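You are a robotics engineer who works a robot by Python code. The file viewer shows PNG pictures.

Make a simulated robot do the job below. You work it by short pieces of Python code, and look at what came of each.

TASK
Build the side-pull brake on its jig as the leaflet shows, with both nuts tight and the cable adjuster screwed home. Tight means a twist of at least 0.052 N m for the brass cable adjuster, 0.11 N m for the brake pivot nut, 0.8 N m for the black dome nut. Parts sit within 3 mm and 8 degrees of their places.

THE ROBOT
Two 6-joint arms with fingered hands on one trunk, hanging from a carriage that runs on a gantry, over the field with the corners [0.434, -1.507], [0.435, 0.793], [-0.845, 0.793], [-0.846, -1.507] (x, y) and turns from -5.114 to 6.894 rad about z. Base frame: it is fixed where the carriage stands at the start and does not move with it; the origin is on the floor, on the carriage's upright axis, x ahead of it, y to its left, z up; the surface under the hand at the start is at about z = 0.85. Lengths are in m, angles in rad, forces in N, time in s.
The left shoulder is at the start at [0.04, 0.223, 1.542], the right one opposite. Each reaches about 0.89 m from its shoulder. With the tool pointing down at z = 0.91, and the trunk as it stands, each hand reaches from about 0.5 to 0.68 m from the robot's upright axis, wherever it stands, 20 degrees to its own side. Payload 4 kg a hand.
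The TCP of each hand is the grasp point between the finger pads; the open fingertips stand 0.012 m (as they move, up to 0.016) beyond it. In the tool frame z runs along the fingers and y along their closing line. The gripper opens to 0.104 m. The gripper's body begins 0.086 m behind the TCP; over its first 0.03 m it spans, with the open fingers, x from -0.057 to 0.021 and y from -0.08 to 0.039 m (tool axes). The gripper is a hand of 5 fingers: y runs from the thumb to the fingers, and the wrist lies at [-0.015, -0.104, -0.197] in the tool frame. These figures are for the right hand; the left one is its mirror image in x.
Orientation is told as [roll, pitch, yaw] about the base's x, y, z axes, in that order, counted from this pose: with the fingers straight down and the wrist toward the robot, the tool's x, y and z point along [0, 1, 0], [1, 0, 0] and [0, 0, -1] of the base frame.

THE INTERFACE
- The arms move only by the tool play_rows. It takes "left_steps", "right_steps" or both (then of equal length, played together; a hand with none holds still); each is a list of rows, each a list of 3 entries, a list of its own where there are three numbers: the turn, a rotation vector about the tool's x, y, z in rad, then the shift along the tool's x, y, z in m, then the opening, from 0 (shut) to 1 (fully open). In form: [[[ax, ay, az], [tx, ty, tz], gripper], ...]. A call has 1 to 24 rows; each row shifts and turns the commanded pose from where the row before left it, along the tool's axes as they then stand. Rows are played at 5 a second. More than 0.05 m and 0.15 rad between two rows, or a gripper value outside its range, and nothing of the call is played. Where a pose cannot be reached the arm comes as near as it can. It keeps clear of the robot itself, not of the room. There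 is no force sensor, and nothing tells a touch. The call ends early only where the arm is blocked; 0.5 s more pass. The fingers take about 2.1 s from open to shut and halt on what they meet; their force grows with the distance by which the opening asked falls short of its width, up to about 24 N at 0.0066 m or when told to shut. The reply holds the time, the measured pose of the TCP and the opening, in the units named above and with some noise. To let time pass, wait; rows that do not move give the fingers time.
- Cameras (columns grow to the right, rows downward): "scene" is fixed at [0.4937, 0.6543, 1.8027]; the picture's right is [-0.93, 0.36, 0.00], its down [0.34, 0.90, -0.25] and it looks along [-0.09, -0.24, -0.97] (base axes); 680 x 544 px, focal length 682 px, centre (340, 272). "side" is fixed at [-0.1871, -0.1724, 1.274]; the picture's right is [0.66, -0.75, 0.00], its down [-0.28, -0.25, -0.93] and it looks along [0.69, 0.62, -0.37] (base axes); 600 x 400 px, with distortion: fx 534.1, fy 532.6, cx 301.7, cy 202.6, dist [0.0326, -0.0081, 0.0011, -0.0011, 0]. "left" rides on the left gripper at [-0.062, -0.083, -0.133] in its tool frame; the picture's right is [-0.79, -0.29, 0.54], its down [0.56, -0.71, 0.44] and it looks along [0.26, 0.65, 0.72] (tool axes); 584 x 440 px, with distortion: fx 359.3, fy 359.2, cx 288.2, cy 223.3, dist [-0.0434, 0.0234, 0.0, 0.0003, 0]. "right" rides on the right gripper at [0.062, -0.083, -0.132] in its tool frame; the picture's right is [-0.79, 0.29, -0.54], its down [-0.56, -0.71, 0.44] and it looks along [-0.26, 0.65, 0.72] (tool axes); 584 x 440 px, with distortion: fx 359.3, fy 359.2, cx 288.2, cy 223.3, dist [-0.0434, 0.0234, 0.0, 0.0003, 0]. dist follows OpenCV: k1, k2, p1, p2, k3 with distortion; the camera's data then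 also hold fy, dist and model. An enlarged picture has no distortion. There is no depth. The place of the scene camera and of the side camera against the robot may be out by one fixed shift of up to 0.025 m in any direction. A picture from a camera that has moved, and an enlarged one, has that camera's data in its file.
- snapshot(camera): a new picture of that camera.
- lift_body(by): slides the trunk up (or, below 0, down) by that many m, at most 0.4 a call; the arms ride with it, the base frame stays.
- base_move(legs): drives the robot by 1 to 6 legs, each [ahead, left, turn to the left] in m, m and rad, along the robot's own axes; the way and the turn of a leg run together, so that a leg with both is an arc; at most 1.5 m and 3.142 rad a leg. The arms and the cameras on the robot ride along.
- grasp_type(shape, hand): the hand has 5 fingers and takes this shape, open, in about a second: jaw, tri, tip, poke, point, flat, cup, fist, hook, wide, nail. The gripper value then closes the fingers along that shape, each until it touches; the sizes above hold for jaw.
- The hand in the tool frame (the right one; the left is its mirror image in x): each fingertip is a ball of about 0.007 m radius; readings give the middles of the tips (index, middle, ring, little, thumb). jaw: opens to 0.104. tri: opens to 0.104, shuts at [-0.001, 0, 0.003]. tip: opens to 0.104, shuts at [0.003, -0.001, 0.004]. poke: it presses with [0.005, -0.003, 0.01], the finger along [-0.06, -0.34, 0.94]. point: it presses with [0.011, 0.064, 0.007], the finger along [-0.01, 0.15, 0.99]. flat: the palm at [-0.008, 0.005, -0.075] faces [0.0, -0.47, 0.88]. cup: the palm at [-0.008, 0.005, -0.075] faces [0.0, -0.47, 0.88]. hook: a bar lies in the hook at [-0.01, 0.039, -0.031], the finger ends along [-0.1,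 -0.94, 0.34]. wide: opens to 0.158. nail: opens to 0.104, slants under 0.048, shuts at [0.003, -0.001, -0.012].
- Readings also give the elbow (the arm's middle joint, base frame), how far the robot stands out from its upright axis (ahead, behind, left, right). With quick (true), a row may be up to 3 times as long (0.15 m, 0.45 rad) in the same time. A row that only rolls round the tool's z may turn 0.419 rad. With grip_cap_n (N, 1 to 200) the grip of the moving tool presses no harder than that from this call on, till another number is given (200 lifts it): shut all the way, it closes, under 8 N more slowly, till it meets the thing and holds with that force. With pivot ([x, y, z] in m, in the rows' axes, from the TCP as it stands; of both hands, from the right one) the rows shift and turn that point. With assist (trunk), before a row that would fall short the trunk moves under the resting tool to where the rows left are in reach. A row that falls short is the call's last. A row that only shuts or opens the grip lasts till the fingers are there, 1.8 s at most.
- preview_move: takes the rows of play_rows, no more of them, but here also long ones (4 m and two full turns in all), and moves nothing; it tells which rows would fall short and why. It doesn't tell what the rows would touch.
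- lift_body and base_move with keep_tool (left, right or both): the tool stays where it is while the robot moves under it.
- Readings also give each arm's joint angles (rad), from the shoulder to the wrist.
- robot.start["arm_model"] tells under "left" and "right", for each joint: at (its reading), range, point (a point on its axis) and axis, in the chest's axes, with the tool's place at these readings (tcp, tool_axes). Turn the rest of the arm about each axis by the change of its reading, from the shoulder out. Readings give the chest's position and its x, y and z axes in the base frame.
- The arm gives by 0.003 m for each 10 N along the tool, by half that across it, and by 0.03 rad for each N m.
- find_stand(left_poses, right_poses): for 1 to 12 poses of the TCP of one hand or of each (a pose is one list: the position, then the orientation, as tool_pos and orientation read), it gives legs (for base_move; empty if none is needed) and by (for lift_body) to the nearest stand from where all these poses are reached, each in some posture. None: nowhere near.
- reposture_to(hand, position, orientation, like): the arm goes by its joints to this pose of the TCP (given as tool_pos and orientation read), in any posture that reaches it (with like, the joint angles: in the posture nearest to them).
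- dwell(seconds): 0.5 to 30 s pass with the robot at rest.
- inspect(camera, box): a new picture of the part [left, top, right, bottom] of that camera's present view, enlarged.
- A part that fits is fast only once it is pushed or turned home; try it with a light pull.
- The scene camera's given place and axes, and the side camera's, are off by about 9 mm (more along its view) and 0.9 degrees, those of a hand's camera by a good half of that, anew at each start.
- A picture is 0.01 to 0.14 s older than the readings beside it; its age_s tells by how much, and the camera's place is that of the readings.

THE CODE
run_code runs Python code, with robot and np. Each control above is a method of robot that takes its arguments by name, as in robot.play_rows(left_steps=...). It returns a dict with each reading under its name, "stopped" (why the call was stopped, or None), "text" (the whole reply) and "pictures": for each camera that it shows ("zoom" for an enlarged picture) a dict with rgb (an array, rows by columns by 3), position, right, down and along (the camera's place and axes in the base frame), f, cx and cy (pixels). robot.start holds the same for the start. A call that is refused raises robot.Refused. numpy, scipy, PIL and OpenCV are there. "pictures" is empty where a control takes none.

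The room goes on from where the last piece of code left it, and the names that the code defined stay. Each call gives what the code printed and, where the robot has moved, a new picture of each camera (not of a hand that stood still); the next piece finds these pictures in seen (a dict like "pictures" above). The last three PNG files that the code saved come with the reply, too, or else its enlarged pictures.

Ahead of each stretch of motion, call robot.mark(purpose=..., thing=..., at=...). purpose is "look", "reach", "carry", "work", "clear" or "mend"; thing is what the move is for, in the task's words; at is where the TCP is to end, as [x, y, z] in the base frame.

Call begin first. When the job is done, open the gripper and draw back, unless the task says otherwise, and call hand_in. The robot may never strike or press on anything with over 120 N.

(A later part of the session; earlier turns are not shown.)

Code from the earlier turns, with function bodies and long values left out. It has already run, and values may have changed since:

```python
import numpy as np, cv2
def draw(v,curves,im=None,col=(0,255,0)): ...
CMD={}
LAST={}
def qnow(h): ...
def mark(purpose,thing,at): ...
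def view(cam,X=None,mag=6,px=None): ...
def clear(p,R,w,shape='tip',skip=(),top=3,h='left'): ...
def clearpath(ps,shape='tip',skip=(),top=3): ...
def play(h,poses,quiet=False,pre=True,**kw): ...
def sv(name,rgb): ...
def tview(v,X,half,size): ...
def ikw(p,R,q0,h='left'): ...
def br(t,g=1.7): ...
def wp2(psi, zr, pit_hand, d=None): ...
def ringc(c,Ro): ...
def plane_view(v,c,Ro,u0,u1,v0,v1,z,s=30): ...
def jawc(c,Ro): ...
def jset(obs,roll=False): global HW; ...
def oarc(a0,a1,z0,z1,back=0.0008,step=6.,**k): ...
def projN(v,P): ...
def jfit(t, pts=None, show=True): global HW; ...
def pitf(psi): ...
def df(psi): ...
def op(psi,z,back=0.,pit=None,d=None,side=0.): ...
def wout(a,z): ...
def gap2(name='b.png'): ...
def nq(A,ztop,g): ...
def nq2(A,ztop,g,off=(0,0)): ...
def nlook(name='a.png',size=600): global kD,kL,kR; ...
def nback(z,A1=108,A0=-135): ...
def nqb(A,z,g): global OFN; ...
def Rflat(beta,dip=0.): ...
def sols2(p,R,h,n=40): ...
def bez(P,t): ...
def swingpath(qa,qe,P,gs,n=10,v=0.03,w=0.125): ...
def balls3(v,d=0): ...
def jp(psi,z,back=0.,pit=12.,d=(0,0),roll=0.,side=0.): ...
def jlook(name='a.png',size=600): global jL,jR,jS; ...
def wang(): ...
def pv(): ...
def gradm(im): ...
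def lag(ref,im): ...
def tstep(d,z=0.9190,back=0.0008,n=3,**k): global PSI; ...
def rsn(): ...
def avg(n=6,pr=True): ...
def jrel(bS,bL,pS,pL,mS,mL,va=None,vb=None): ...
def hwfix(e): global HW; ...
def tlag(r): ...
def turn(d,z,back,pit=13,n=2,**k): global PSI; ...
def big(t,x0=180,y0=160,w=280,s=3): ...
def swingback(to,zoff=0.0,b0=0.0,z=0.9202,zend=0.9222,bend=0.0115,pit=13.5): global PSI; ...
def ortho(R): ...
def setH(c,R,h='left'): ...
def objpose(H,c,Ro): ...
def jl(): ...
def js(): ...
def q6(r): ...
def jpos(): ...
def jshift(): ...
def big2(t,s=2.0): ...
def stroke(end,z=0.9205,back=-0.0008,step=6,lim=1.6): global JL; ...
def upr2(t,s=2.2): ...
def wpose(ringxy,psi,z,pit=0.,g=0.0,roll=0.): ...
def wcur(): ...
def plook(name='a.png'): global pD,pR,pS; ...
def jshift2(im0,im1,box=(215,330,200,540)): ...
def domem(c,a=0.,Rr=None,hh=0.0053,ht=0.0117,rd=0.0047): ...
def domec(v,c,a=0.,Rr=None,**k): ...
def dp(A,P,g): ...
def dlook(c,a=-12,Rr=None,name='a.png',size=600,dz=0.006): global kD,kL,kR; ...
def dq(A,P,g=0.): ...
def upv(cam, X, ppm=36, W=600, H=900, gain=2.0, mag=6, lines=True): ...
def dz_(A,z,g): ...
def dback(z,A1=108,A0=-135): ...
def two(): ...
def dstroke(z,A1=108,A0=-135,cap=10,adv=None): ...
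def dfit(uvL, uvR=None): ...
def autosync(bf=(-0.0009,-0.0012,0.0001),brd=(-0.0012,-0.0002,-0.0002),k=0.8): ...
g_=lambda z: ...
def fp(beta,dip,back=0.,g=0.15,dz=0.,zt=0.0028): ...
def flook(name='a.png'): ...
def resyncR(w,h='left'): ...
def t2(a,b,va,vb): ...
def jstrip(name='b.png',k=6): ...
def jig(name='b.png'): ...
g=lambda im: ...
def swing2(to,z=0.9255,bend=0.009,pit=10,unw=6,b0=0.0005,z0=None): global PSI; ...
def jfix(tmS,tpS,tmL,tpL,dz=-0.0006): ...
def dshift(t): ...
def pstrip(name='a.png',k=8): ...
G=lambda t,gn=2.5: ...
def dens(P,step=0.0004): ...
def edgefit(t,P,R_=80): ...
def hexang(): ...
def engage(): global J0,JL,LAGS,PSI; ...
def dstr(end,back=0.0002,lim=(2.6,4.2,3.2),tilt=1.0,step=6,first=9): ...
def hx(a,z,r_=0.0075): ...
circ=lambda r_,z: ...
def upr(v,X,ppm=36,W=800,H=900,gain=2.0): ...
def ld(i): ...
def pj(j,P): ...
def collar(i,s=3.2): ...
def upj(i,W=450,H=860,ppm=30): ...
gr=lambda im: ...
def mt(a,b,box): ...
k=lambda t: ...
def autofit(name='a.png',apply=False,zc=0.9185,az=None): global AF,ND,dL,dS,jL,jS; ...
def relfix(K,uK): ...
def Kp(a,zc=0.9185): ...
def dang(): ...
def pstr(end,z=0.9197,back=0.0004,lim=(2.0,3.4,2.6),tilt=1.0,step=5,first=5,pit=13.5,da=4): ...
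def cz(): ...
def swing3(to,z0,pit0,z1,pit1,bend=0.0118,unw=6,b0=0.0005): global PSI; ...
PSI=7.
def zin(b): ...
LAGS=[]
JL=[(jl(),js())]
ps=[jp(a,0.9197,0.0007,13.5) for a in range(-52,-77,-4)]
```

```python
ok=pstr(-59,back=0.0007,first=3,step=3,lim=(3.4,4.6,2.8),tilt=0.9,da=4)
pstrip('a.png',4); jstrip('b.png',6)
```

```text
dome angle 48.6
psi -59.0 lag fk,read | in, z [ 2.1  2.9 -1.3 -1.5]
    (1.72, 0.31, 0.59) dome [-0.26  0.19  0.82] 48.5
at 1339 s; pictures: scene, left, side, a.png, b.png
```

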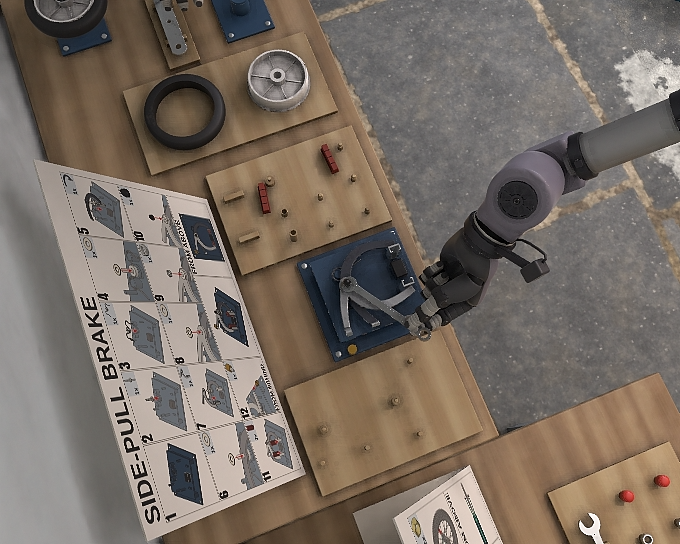

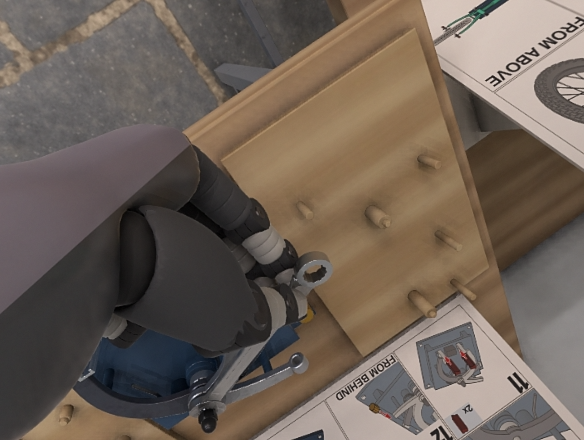

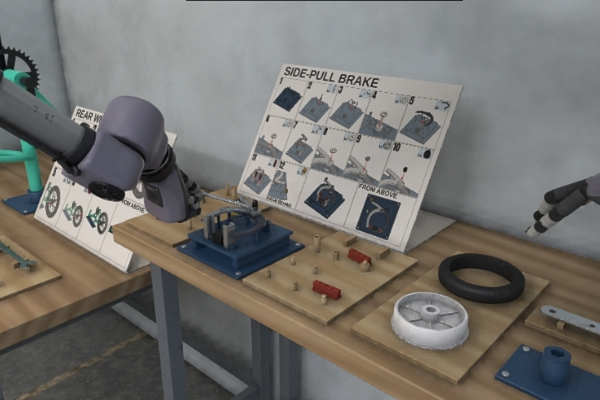

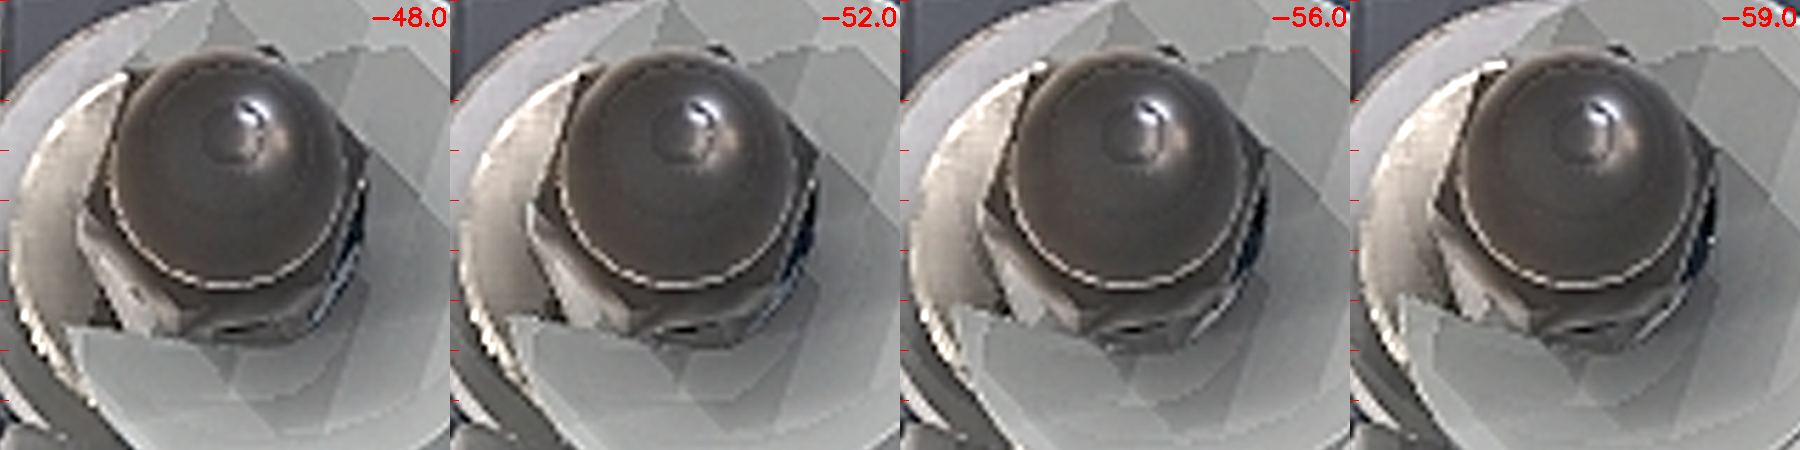

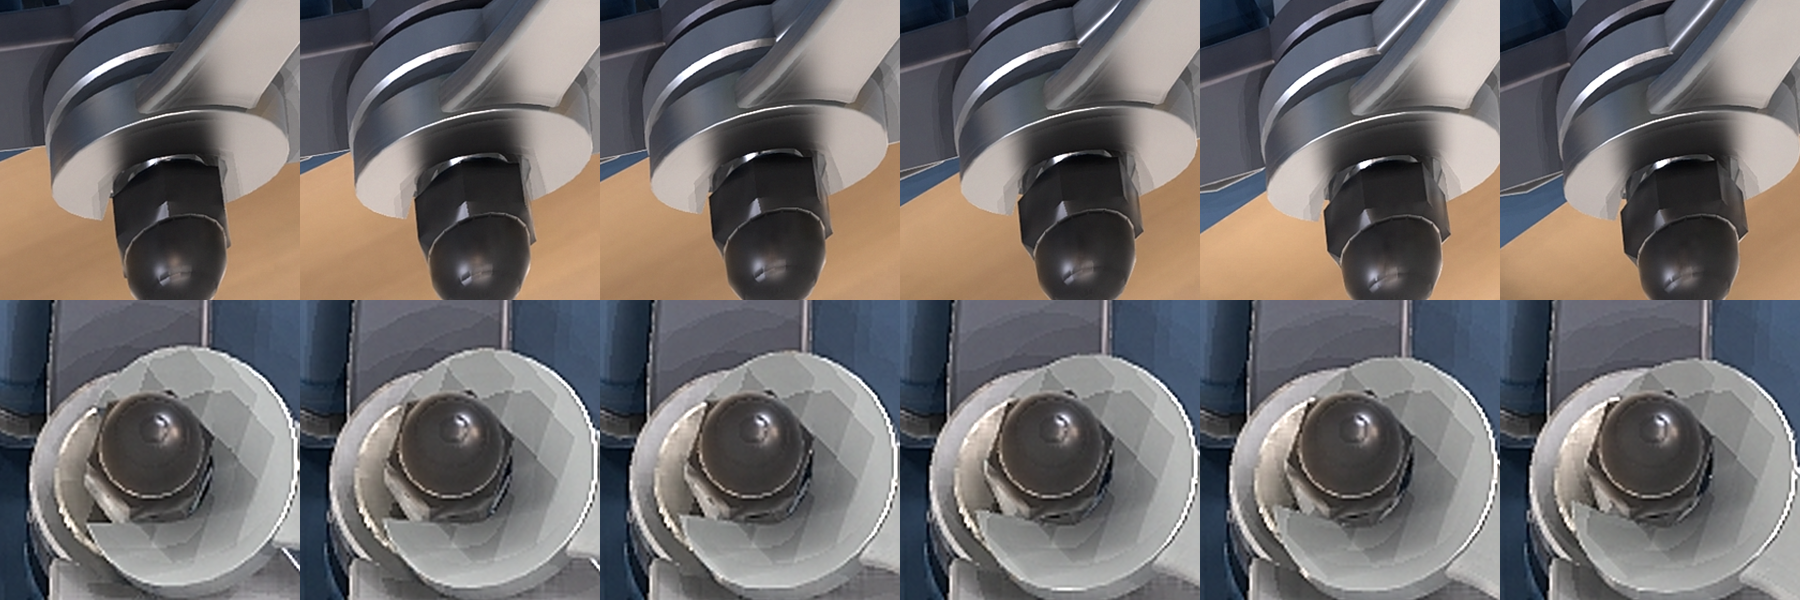

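```python
ok=pstr(-74,back=0.0007,first=3,step=3,lim=(3.6,4.8,3.0),tilt=0.9,da=4)
pstrip('a.png',8); jstrip('b.png',6)
```

```text
dome angle 48.5
psi -62.0 lag fk,read | in, z [ 2.3  3.  -1.5 -1.4]
    (1.29, 0.62, 0.59) dome [-0.26  0.19  0.81] 47.2
psi -65.0 lag fk,read | in, z [ 2.   2.9 -1.4 -1.3]
    (1.68, 0.78, 0.57) dome [-0.22  0.18  0.83] 48.0
psi -68.0 lag fk,read | in, z [ 1.8  1.6 -1.4 -1.3]
    (1.41, 0.66, 0.57) dome [-0.22  0.18  0.83] 48.4
psi -71.0 lag fk,read | in, z [ 1.8  2.6 -1.8 -1.8]
    (1.37, 1.09, 0.58) dome [-0.22  0.18  0.84] 48.2
psi -74.0 lag fk,read | in, z [ 5.4  5.5 -1.6 -3.7]
    (2.66, 1.72, 0.49) dome [-0.06  0.21  0.83] 47.4
stop
at 1343 s; pictures: scene, left, side, a.png, b.png
```

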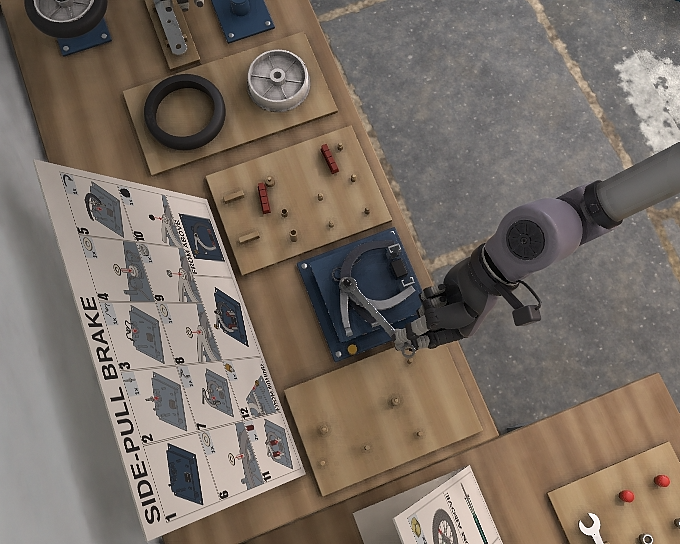

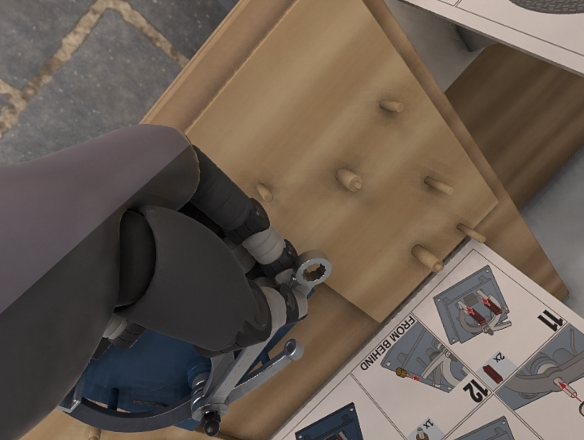

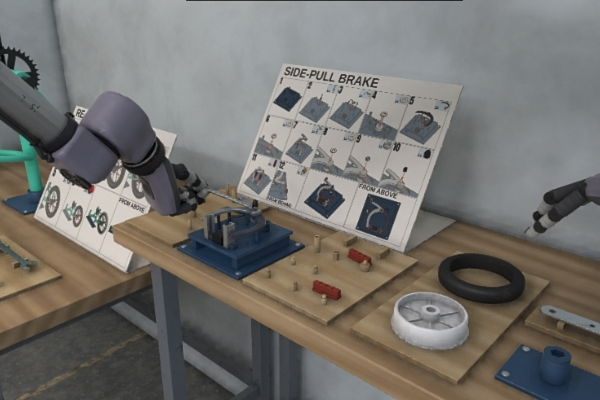

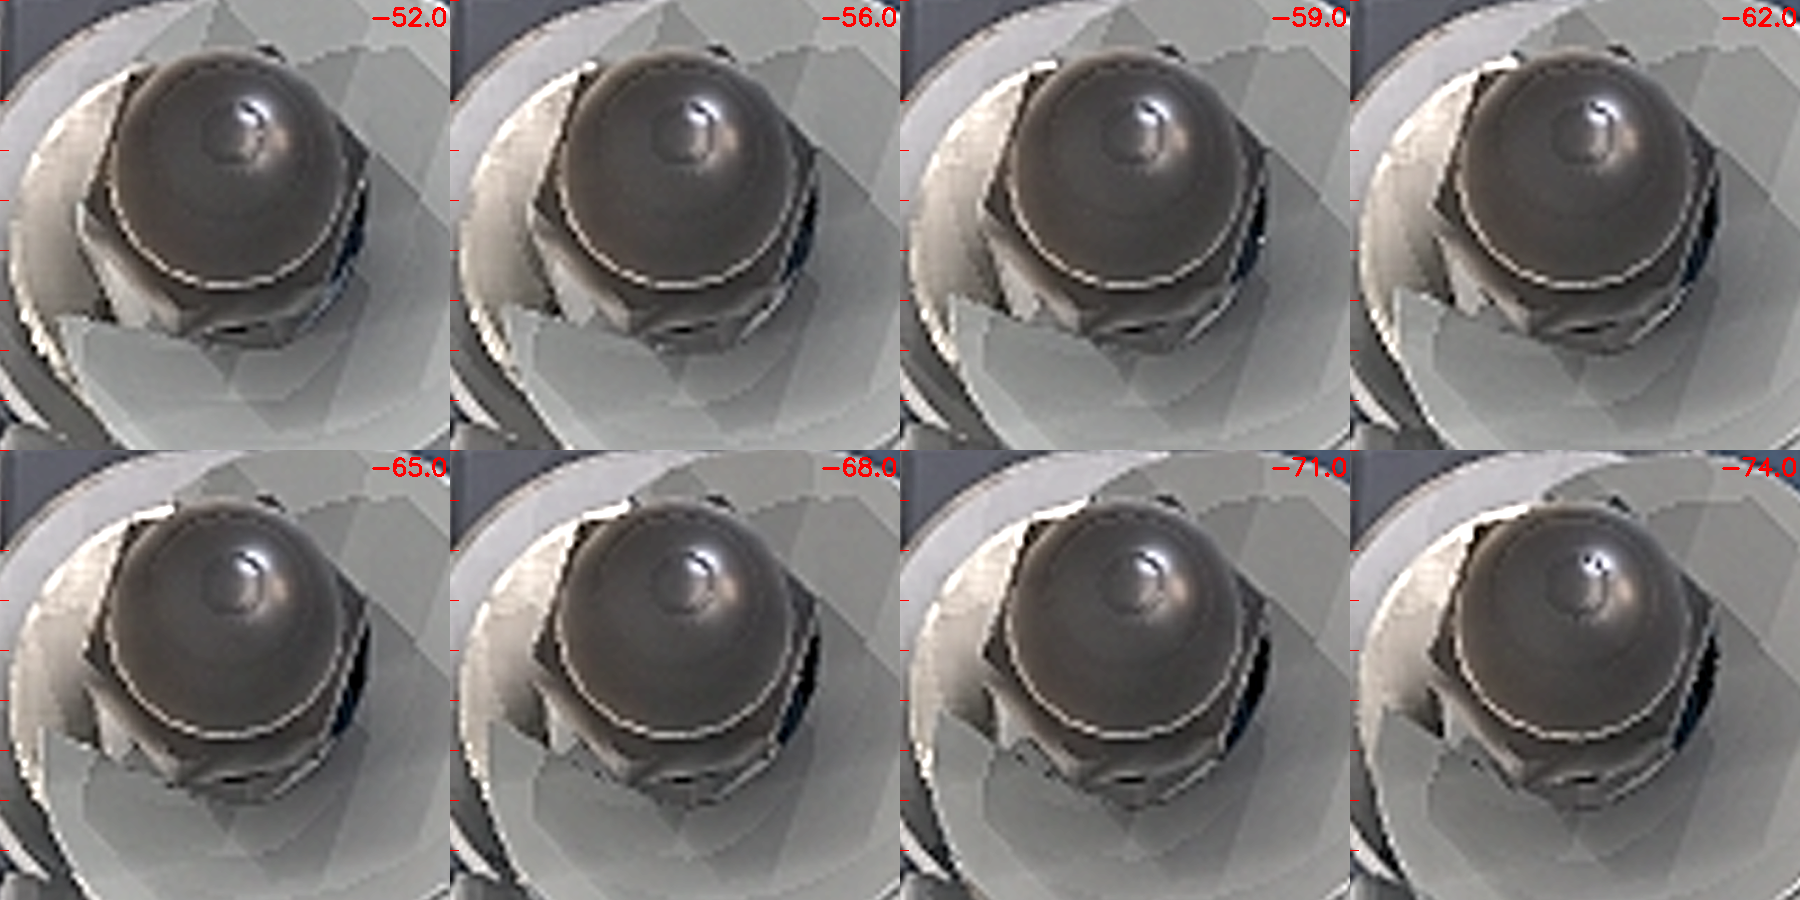

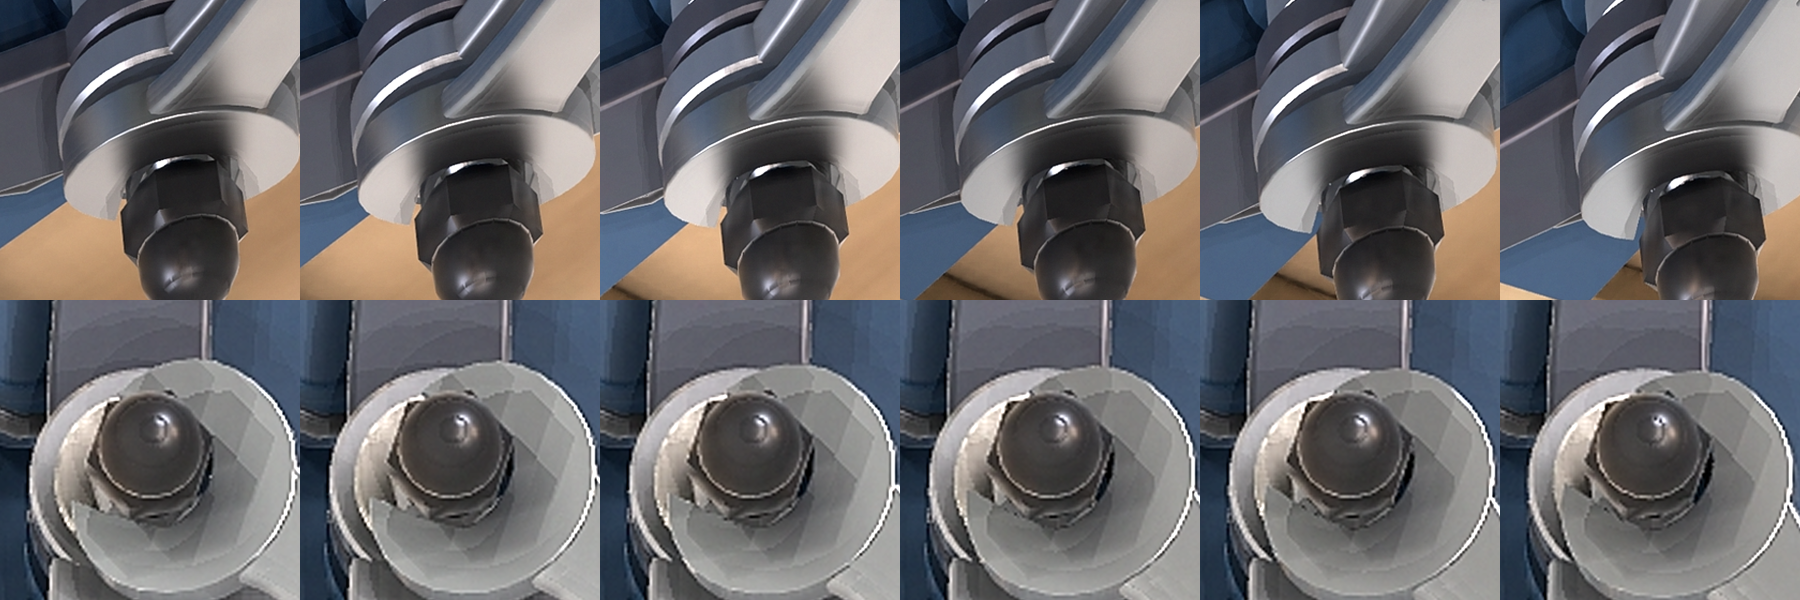

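```python
print(np.round(qnow('left'),3)); print([j['range'] for j in robot.start['arm_model']['left']['joints']] if 'joints' in robot.start['arm_model']['left'] else robot.start['arm_model']['left'])
print(LAST['text'][:1500] if isinstance(LAST,dict) and 'text' in LAST else LAST)
p,R=CMD['left']; print(clear(p,R,0.0,'tri',skip=('wrench','ring','dome','bolt'))[:3])
print([ (a, np.round(ikw(*jp(a,0.9197,0.0007,13.5)[:2],qnow('left'),'left')[0],2)) for a in (-60,-68,-71,-74,-77)])
X=p
sv('a.png',np.hstack([draw(br(tview(view(cm,X,3),X,h_,700),1.4),[]) for cm,h_ in (('side',200),('scene',200))]))
```

```text
[-0.922  0.948  1.656 -0.51  -0.192 -1.936]
{'at': [-0.59847, 0.83549, 0.0, 2.24676, 0.30369, -0.92206, 0.62116], 'range': [[-1.15192, 2.96706], [-0.40143, 2.56563], [0.0, 0.0], [0.03491, 2.51327], [-2.86234, 2.86234], [-2.00713, 2.00713], [-3.00197, 3.00197]], 'point': [[0.04, 0.1523, 0.0], [0.04, 0.223, 0.0], [0.001, 0.2996, -0.0572], [-0.065, 0.4782, -0.2078], [0.0288, 0.4499, -0.2407], [0.2429, 0.4033, -0.2383], [0.276, 0.4033, -0.2822]], 'axis': [[0.0, -1.0, 0.0], [0.8262, 0.0, -0.5633], [0.0, 0.0, 0.0], [-0.4178, -0.6708, -0.6127], [-0.881, 0.464, 0.0927], [-0.4651, -0.8132, -0.3499], [-0.6016, 0.0003, 0.7988]], 'slides': [False, False, False, False, False, False, False], 'tcp': [0.3473, 0.3882, -0.4355], 'tool_axes': [[0.0002, 1.0, -0.0003], [1.0, -0.0002, -0.0002], [-0.0002, -0.0003, -1.0]]}
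time_s: 1342.9
left_tool_pos: [0.3586, 0.5598, 0.9417]
left_orientation: [-0.743, 1.198, 2.332]
left_width: 0.0
left_shape: tri
left_fingertips: [[-0.006, 0.0035, 0.0035], [0.01, 0.0024, 0.0023], [0.0266, -0.0041, -0.0667], [0.0428, -0.007, -0.0703], [0.0002, -0.0053, 0.002]]
left_joint angles: [-0.922, 0.948, 0.0, 1.656, -0.51, -0.192, -1.936]
left_elbow: [-0.0415, 0.5098, 1.2987]
right_tool_pos: [0.4492, -0.0271, 0.9787]
right_orientation: [-0.027, -0.285, 1.426]
right_width: 0.1038
right_shape: jaw
right_fingertips: [[0.0112, 0.0577, 0.0025], [-0.0098, 0.0583, 0.0038], [-0.0308, 0.0591, 0.0002], [-0.0547, 0.0553, -0.0176], [-0.0003, -0.0592, 0.0024]]
right_joint angles: [-0.051, 0.044, 0.0, 1.695, -2.183, 1.456, 1.716]
right_elbow: [0.1316, -0.2273, 1.0978]
left joints allow a turn about the tool's z of: [2.793, -2.443]
trunk travel left (down, up): [-0.616, 0.184]
robot x, y, heading: [0.0715, 0.0128, 0.021]
stands out: [0.445, 0.183, 0.603, 0.29]
chest position: [0.0721, 0.0091, 1.4413]
chest axes: [[0.9998, 0.0211, -0.0009], [-0.0211, 0.9998, -0.0002], [0.0009, 0.0002, 1.0]]
[(18.2, 'little', 'lt7'), (23.3, 'little', 'lt6'), (24.4, 'little', 'hL')]
[(-60, np.float64(-0.92)), (-68, np.float64(-0.93)), (-71, np.float64(-0.93)), (-74, np.float64(-0.92)), (-77, np.float64(-0.91))]
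at 1343 s; pictures: a.png
```

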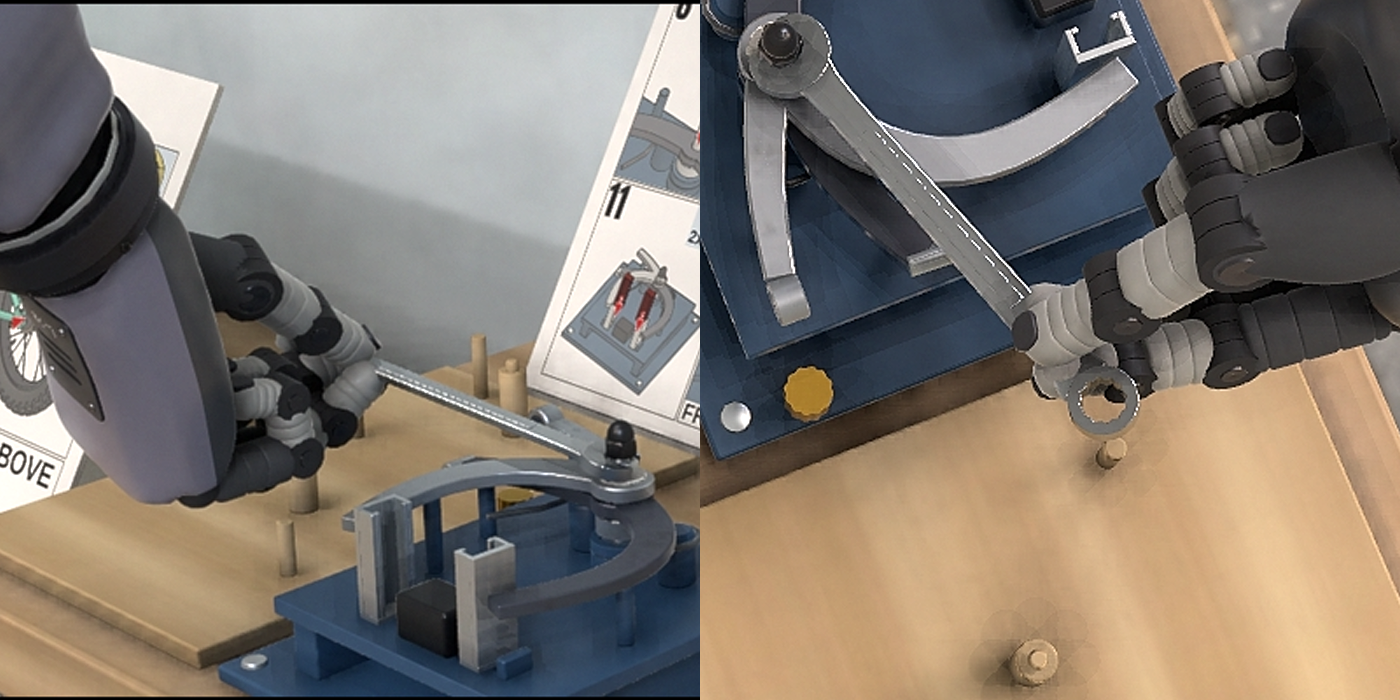

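```python
for d in (-3.5,-3.5):
    L=turn(d,0.9197,0.0007,pit=13.5,n=1); s=jshift(); JL.append((jl(),js())); print('   ',s,dshift(JL[-1][1]),dang())
pstrip('a.png',4); jstrip('b.png',6)
print([ (a, np.round(ikw(*jp(a,0.9197,0.0007,13.5)[:2],qnow('left'),'left'),2)) for a in (-60,-68,-71,-74,-77)])
```

```text
psi -70.5 lag fk,read | in, z [ 1.6  2.  -2.1 -1.2]
    (1.29, 0.7, 0.6) [-0.04  0.15  0.82] 49.1
psi -67.0 lag fk,read | in, z [ 1.3  2.6 -1.7 -1.2]
    (0.94, 0.78, 0.61) [-0.13  0.14  0.82] 48.8
[(-60, array([-0.92,  0.82,  1.81, -0.39, -0.47, -2.  ])), (-68, array([-0.93,  0.91,  1.73, -0.45, -0.31, -1.96])), (-71, array([-0.93,  0.94,  1.69, -0.47, -0.25, -1.95])), (-74, array([-0.92,  0.96,  1.65, -0.51, -0.19, -1.92])), (-77, array([-0.91,  0.99,  1.6 , -0.65, -0.11, -1.79]))]
at 1344 s; pictures: scene, left, side, a.png, b.png
```

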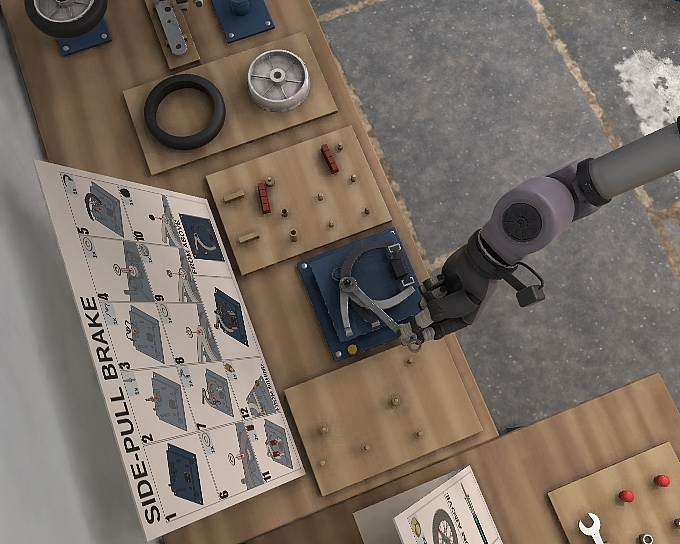

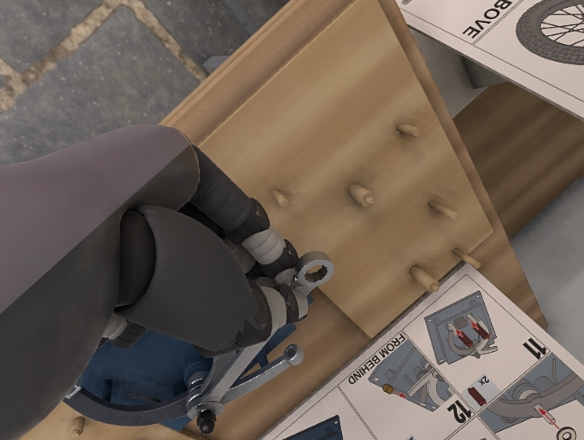

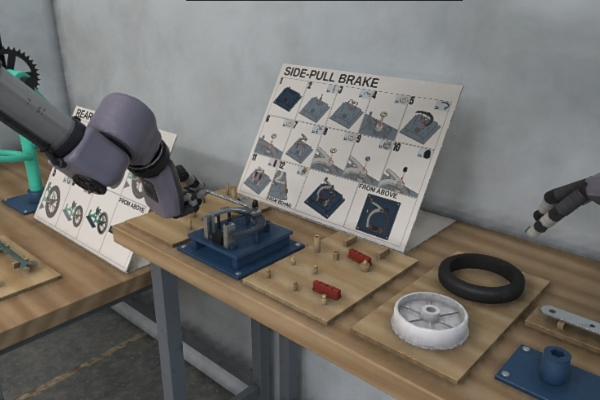

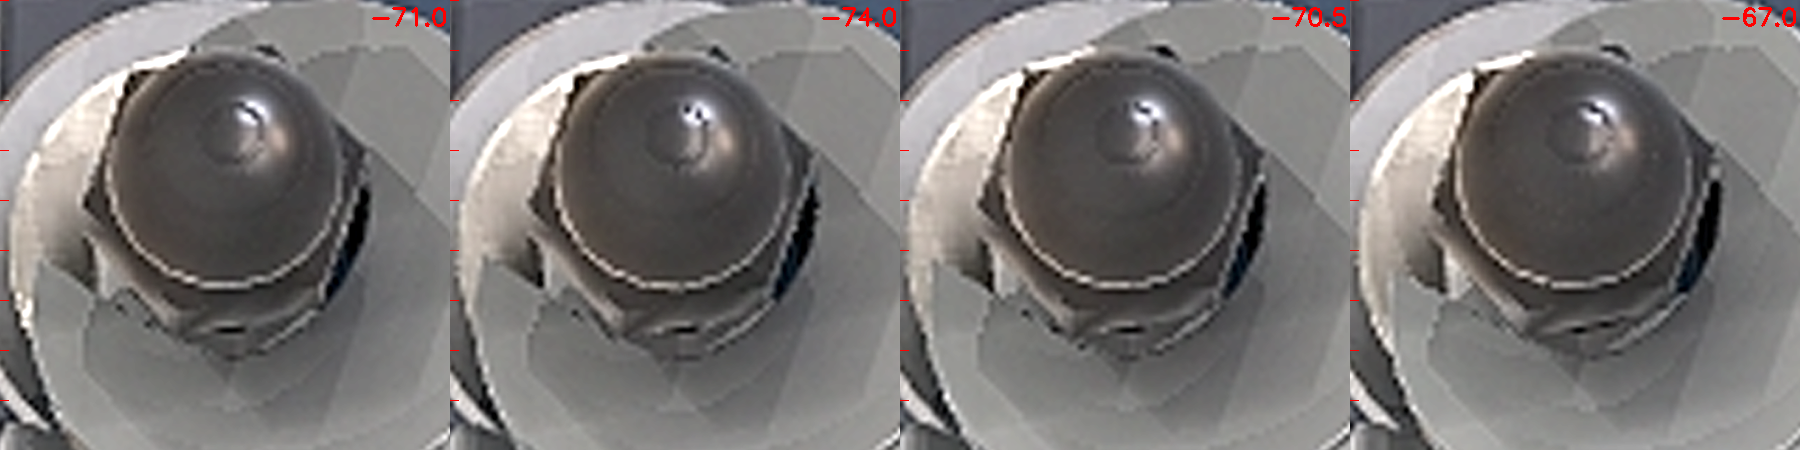

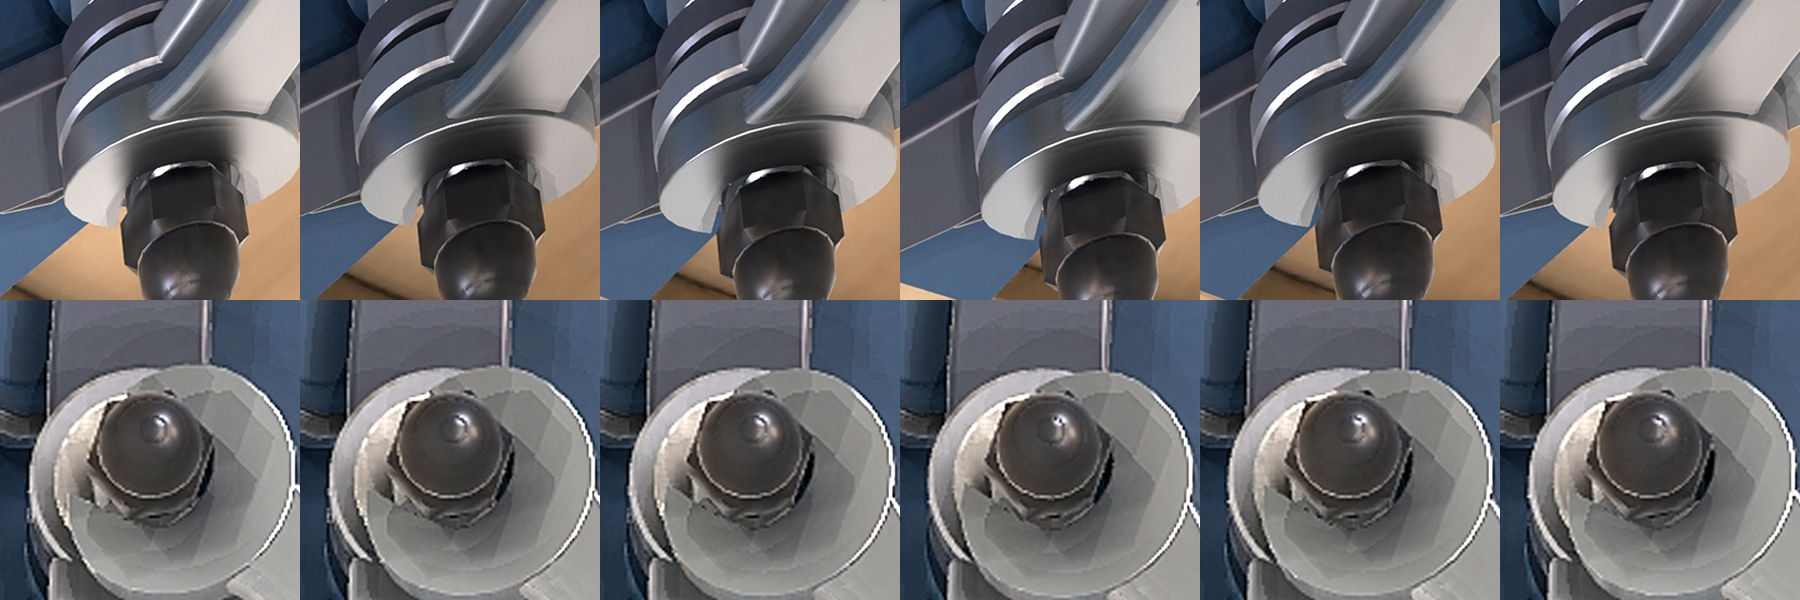

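```python
def swing4(to,bend=0.0118,pit=13.5,z1=0.9217):
    global PSI
    ps=[jp(PSI+u,zin(b),back=b,pit=pit) for u,b in ((0,0.002),(0,0.005),(0.5,0.009),(2,0.013))]
    a0=PSI+2; n=int(abs(to-a0)/6.5)+2; tt=np.linspace(0,1,n+1)[1:]; tt=tt*tt*(3-2*tt)*0.5+0.5*tt
    k=lambda t:max(0,(t-0.7)/0.3)
    ps+=[jp(a0+(to-a0)*t,z1+0.0012*(1-k(t)),back=0.0145+(bend-0.0145)*k(t),pit=pit) for t in tt]
    ps+=[ps[-1]]
    cl=clearpath(ps,'tri',skip=('wrench','ring','dome','bolt')); print(cl[:2])
    if cl[0][0]<2.0: raise RuntimeError(str(cl))
    r=play('left',ps); PSI=float(to); return r
mark('reach','brake pivot nut',list(jp(-4,0.9217,0.0118,13.5)[0]))
r=swing4(-4,bend=0.012)
autofit('a.png',az=10.5)
```

```text
[(15.5, 'little', 'lt7', 0), (15.9, 'middle', 'hL', 10)]
left692 t 1347.8 cmd [0.2799 0.4651 0.9459] rpy [ -43.7   68.9 -157.4] w 0.0 | read-cmd [-1.7  0.7 -0.7] fk-cmd [-0.2 -1.4  0.6] rot [5. 3. 4.] 
dome hex 50.4 ND [-0.16 -0.19] dS [11. 20.] 8.8 dL [27. 41.] 6.4
at 1348 s; pictures: scene, left, side, a.png
```

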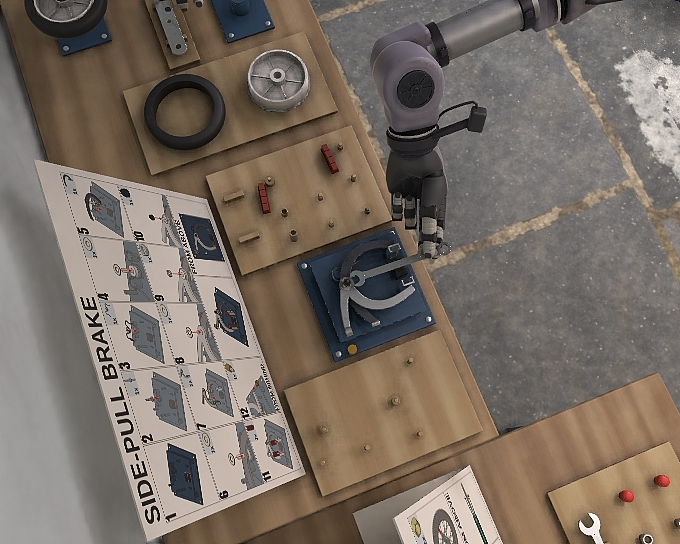

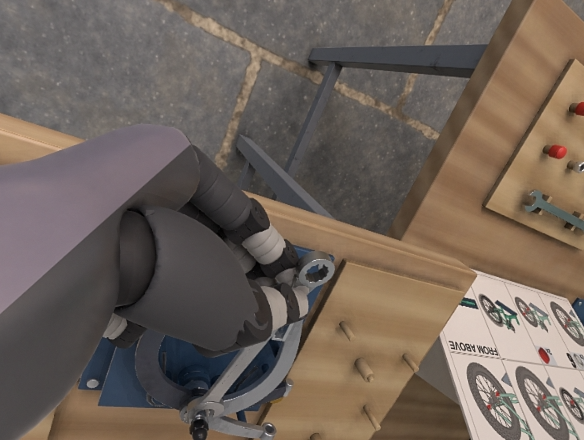

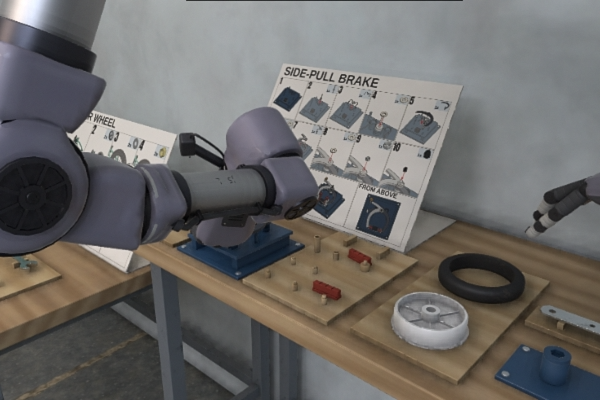

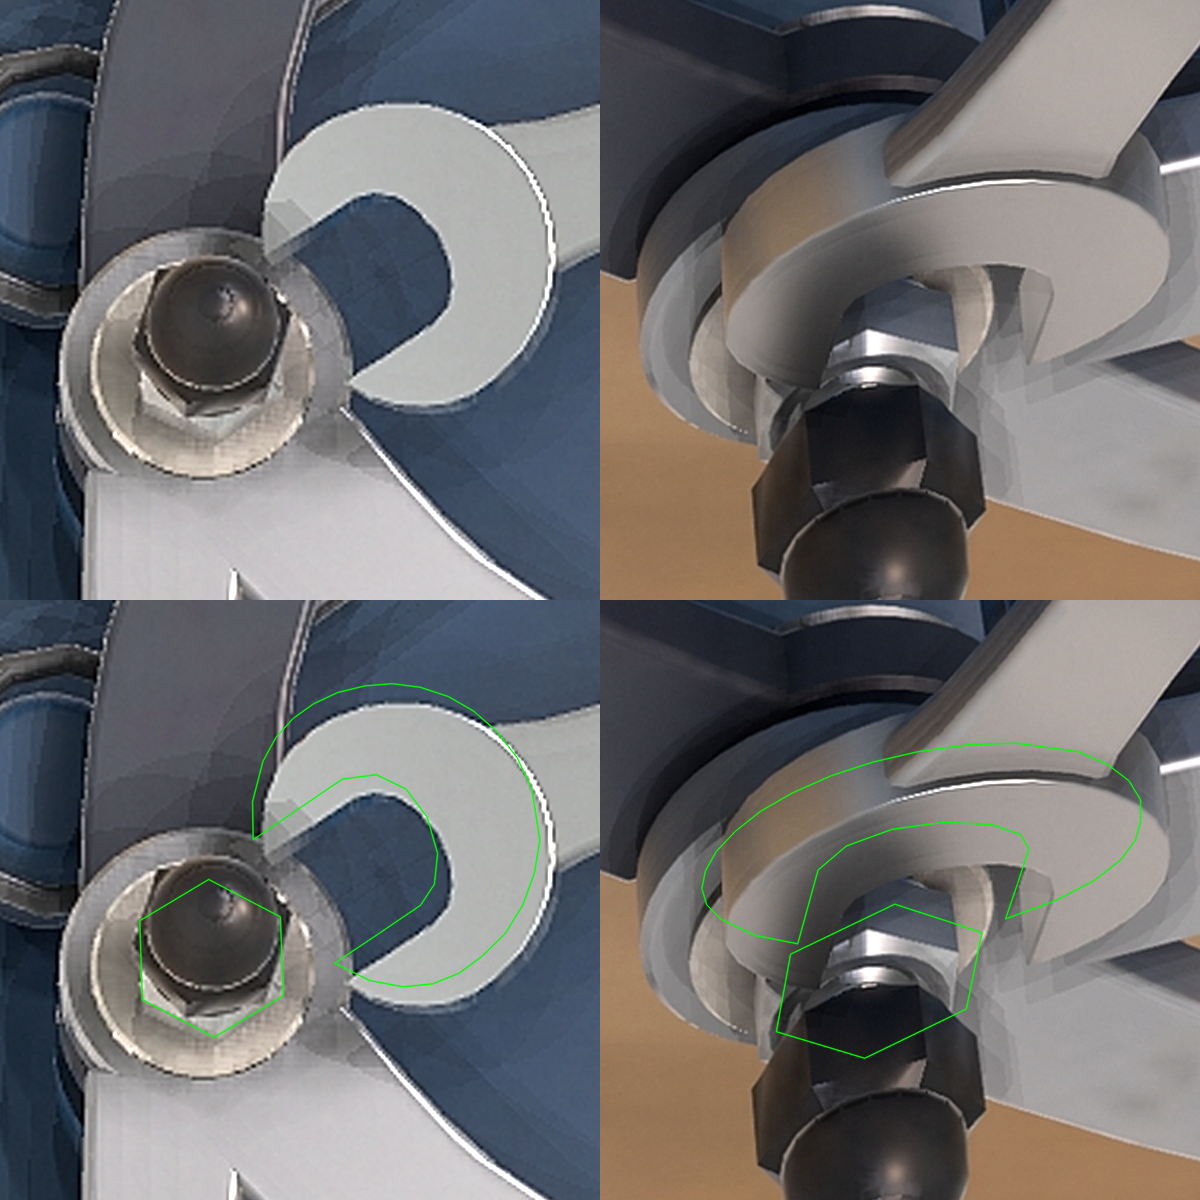

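```python
e=relfix(Kp(10+180),(269,329)); hwfix(e)
r=play('left',[jp(PSI,zin(0.0118),0.0118,13.5),jp(PSI,zin(0.0088),0.0088,13.5),jp(PSI,zin(0.0088),0.0088,13.5)])
autofit('a.png',az=10)
```

```text
shL [-26.  25.] e [-0.   1.9  1.2]
left693 t 1348.6 cmd [0.2834 0.4656 0.9452] rpy [ -43.8   68.3 -158.4] w 0.0 | read-cmd [-1.1 -0.3 -0.8] fk-cmd [-0.2 -2.3 -0.5] rot [5. 2. 8.] 
dome hex 48.7 ND [-0.19 -0.14] dS [-7.  0.] 8.6 dL [-11.   7.] 7.5
at 1349 s; pictures: scene, left, side, a.png
```

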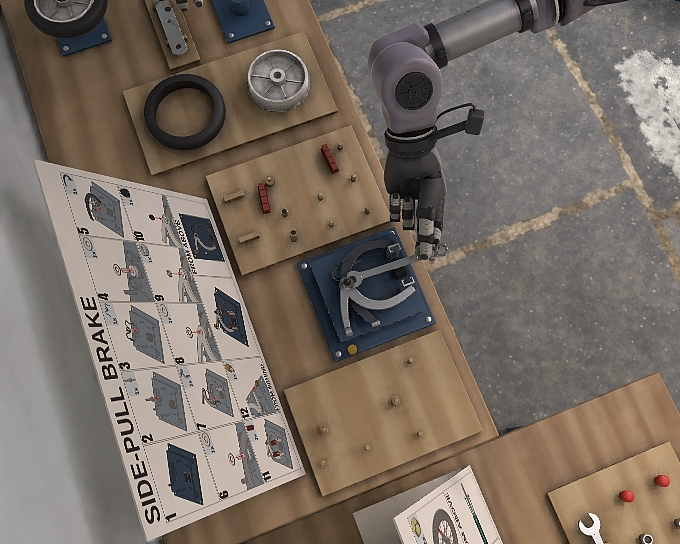

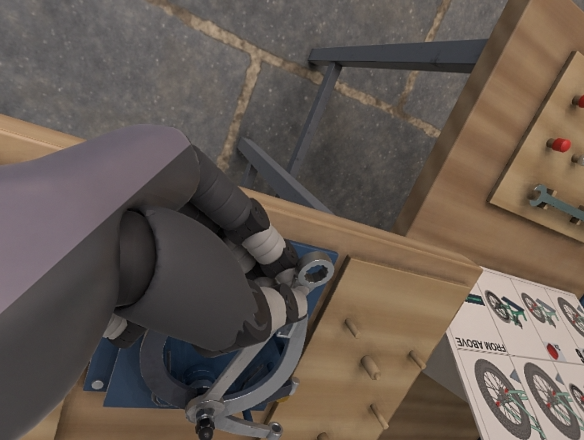

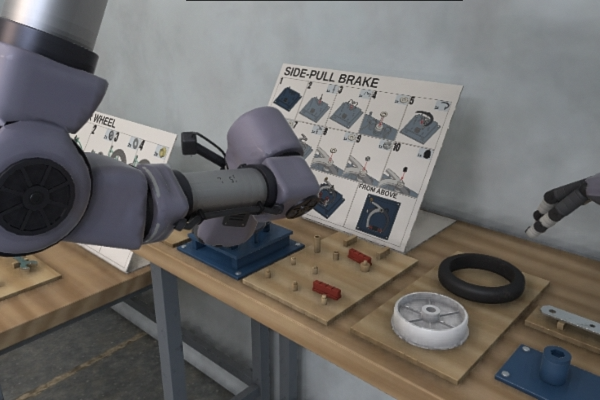

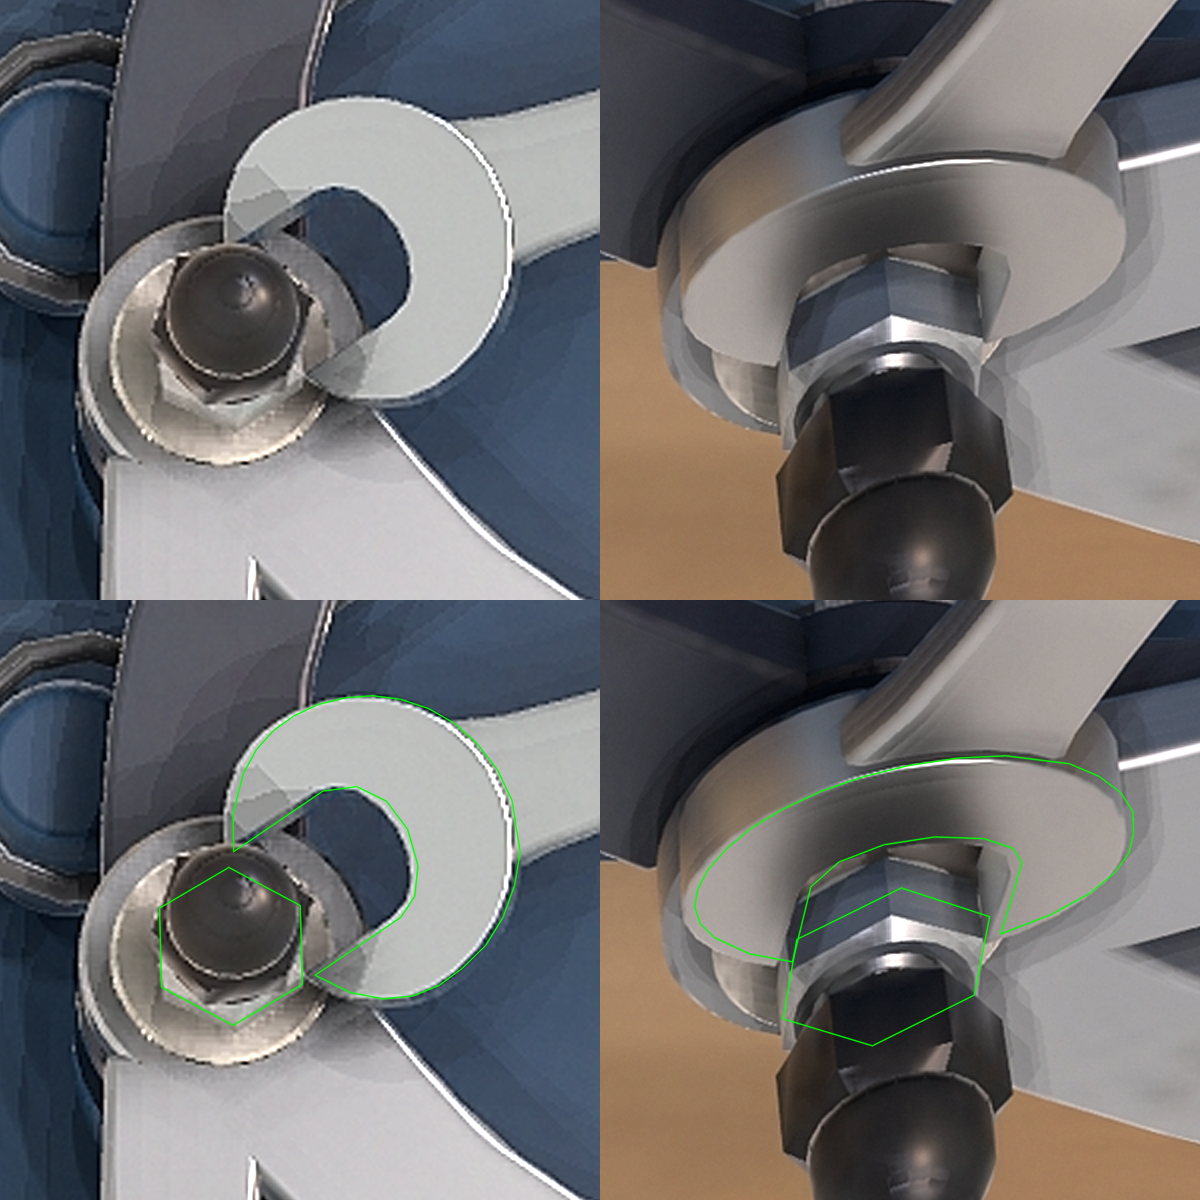

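```python
e=relfix(Kp(10+180),(291,315)); hwfix(e*0.8)
r=play('left',[jp(PSI,zin(b),b,13.5) for b in (0.007,0.005,0.003,0.0005,0.0005)])
autofit('a.png',az=10); print(dshift(js()))
```

```text
shL [-10.  28.] e [ 0.3 -0.5 -1.2]
left694 t 1349.8 cmd [0.2911 0.4673 0.944 ] rpy [ -42.8   68.6 -157.7] w 0.0 | read-cmd [-1.2 -0.5 -0.5] fk-cmd [-0.3 -2.  -0.1] rot [1. 4. 1.] 
dome hex 39.4 ND [-0.14 -0.15] dS [-4. -5.] 8.0 dL [-4. 23.] 6.0
[-0.31  0.17  0.87]
at 1350 s; pictures: scene, left, side, a.png
```

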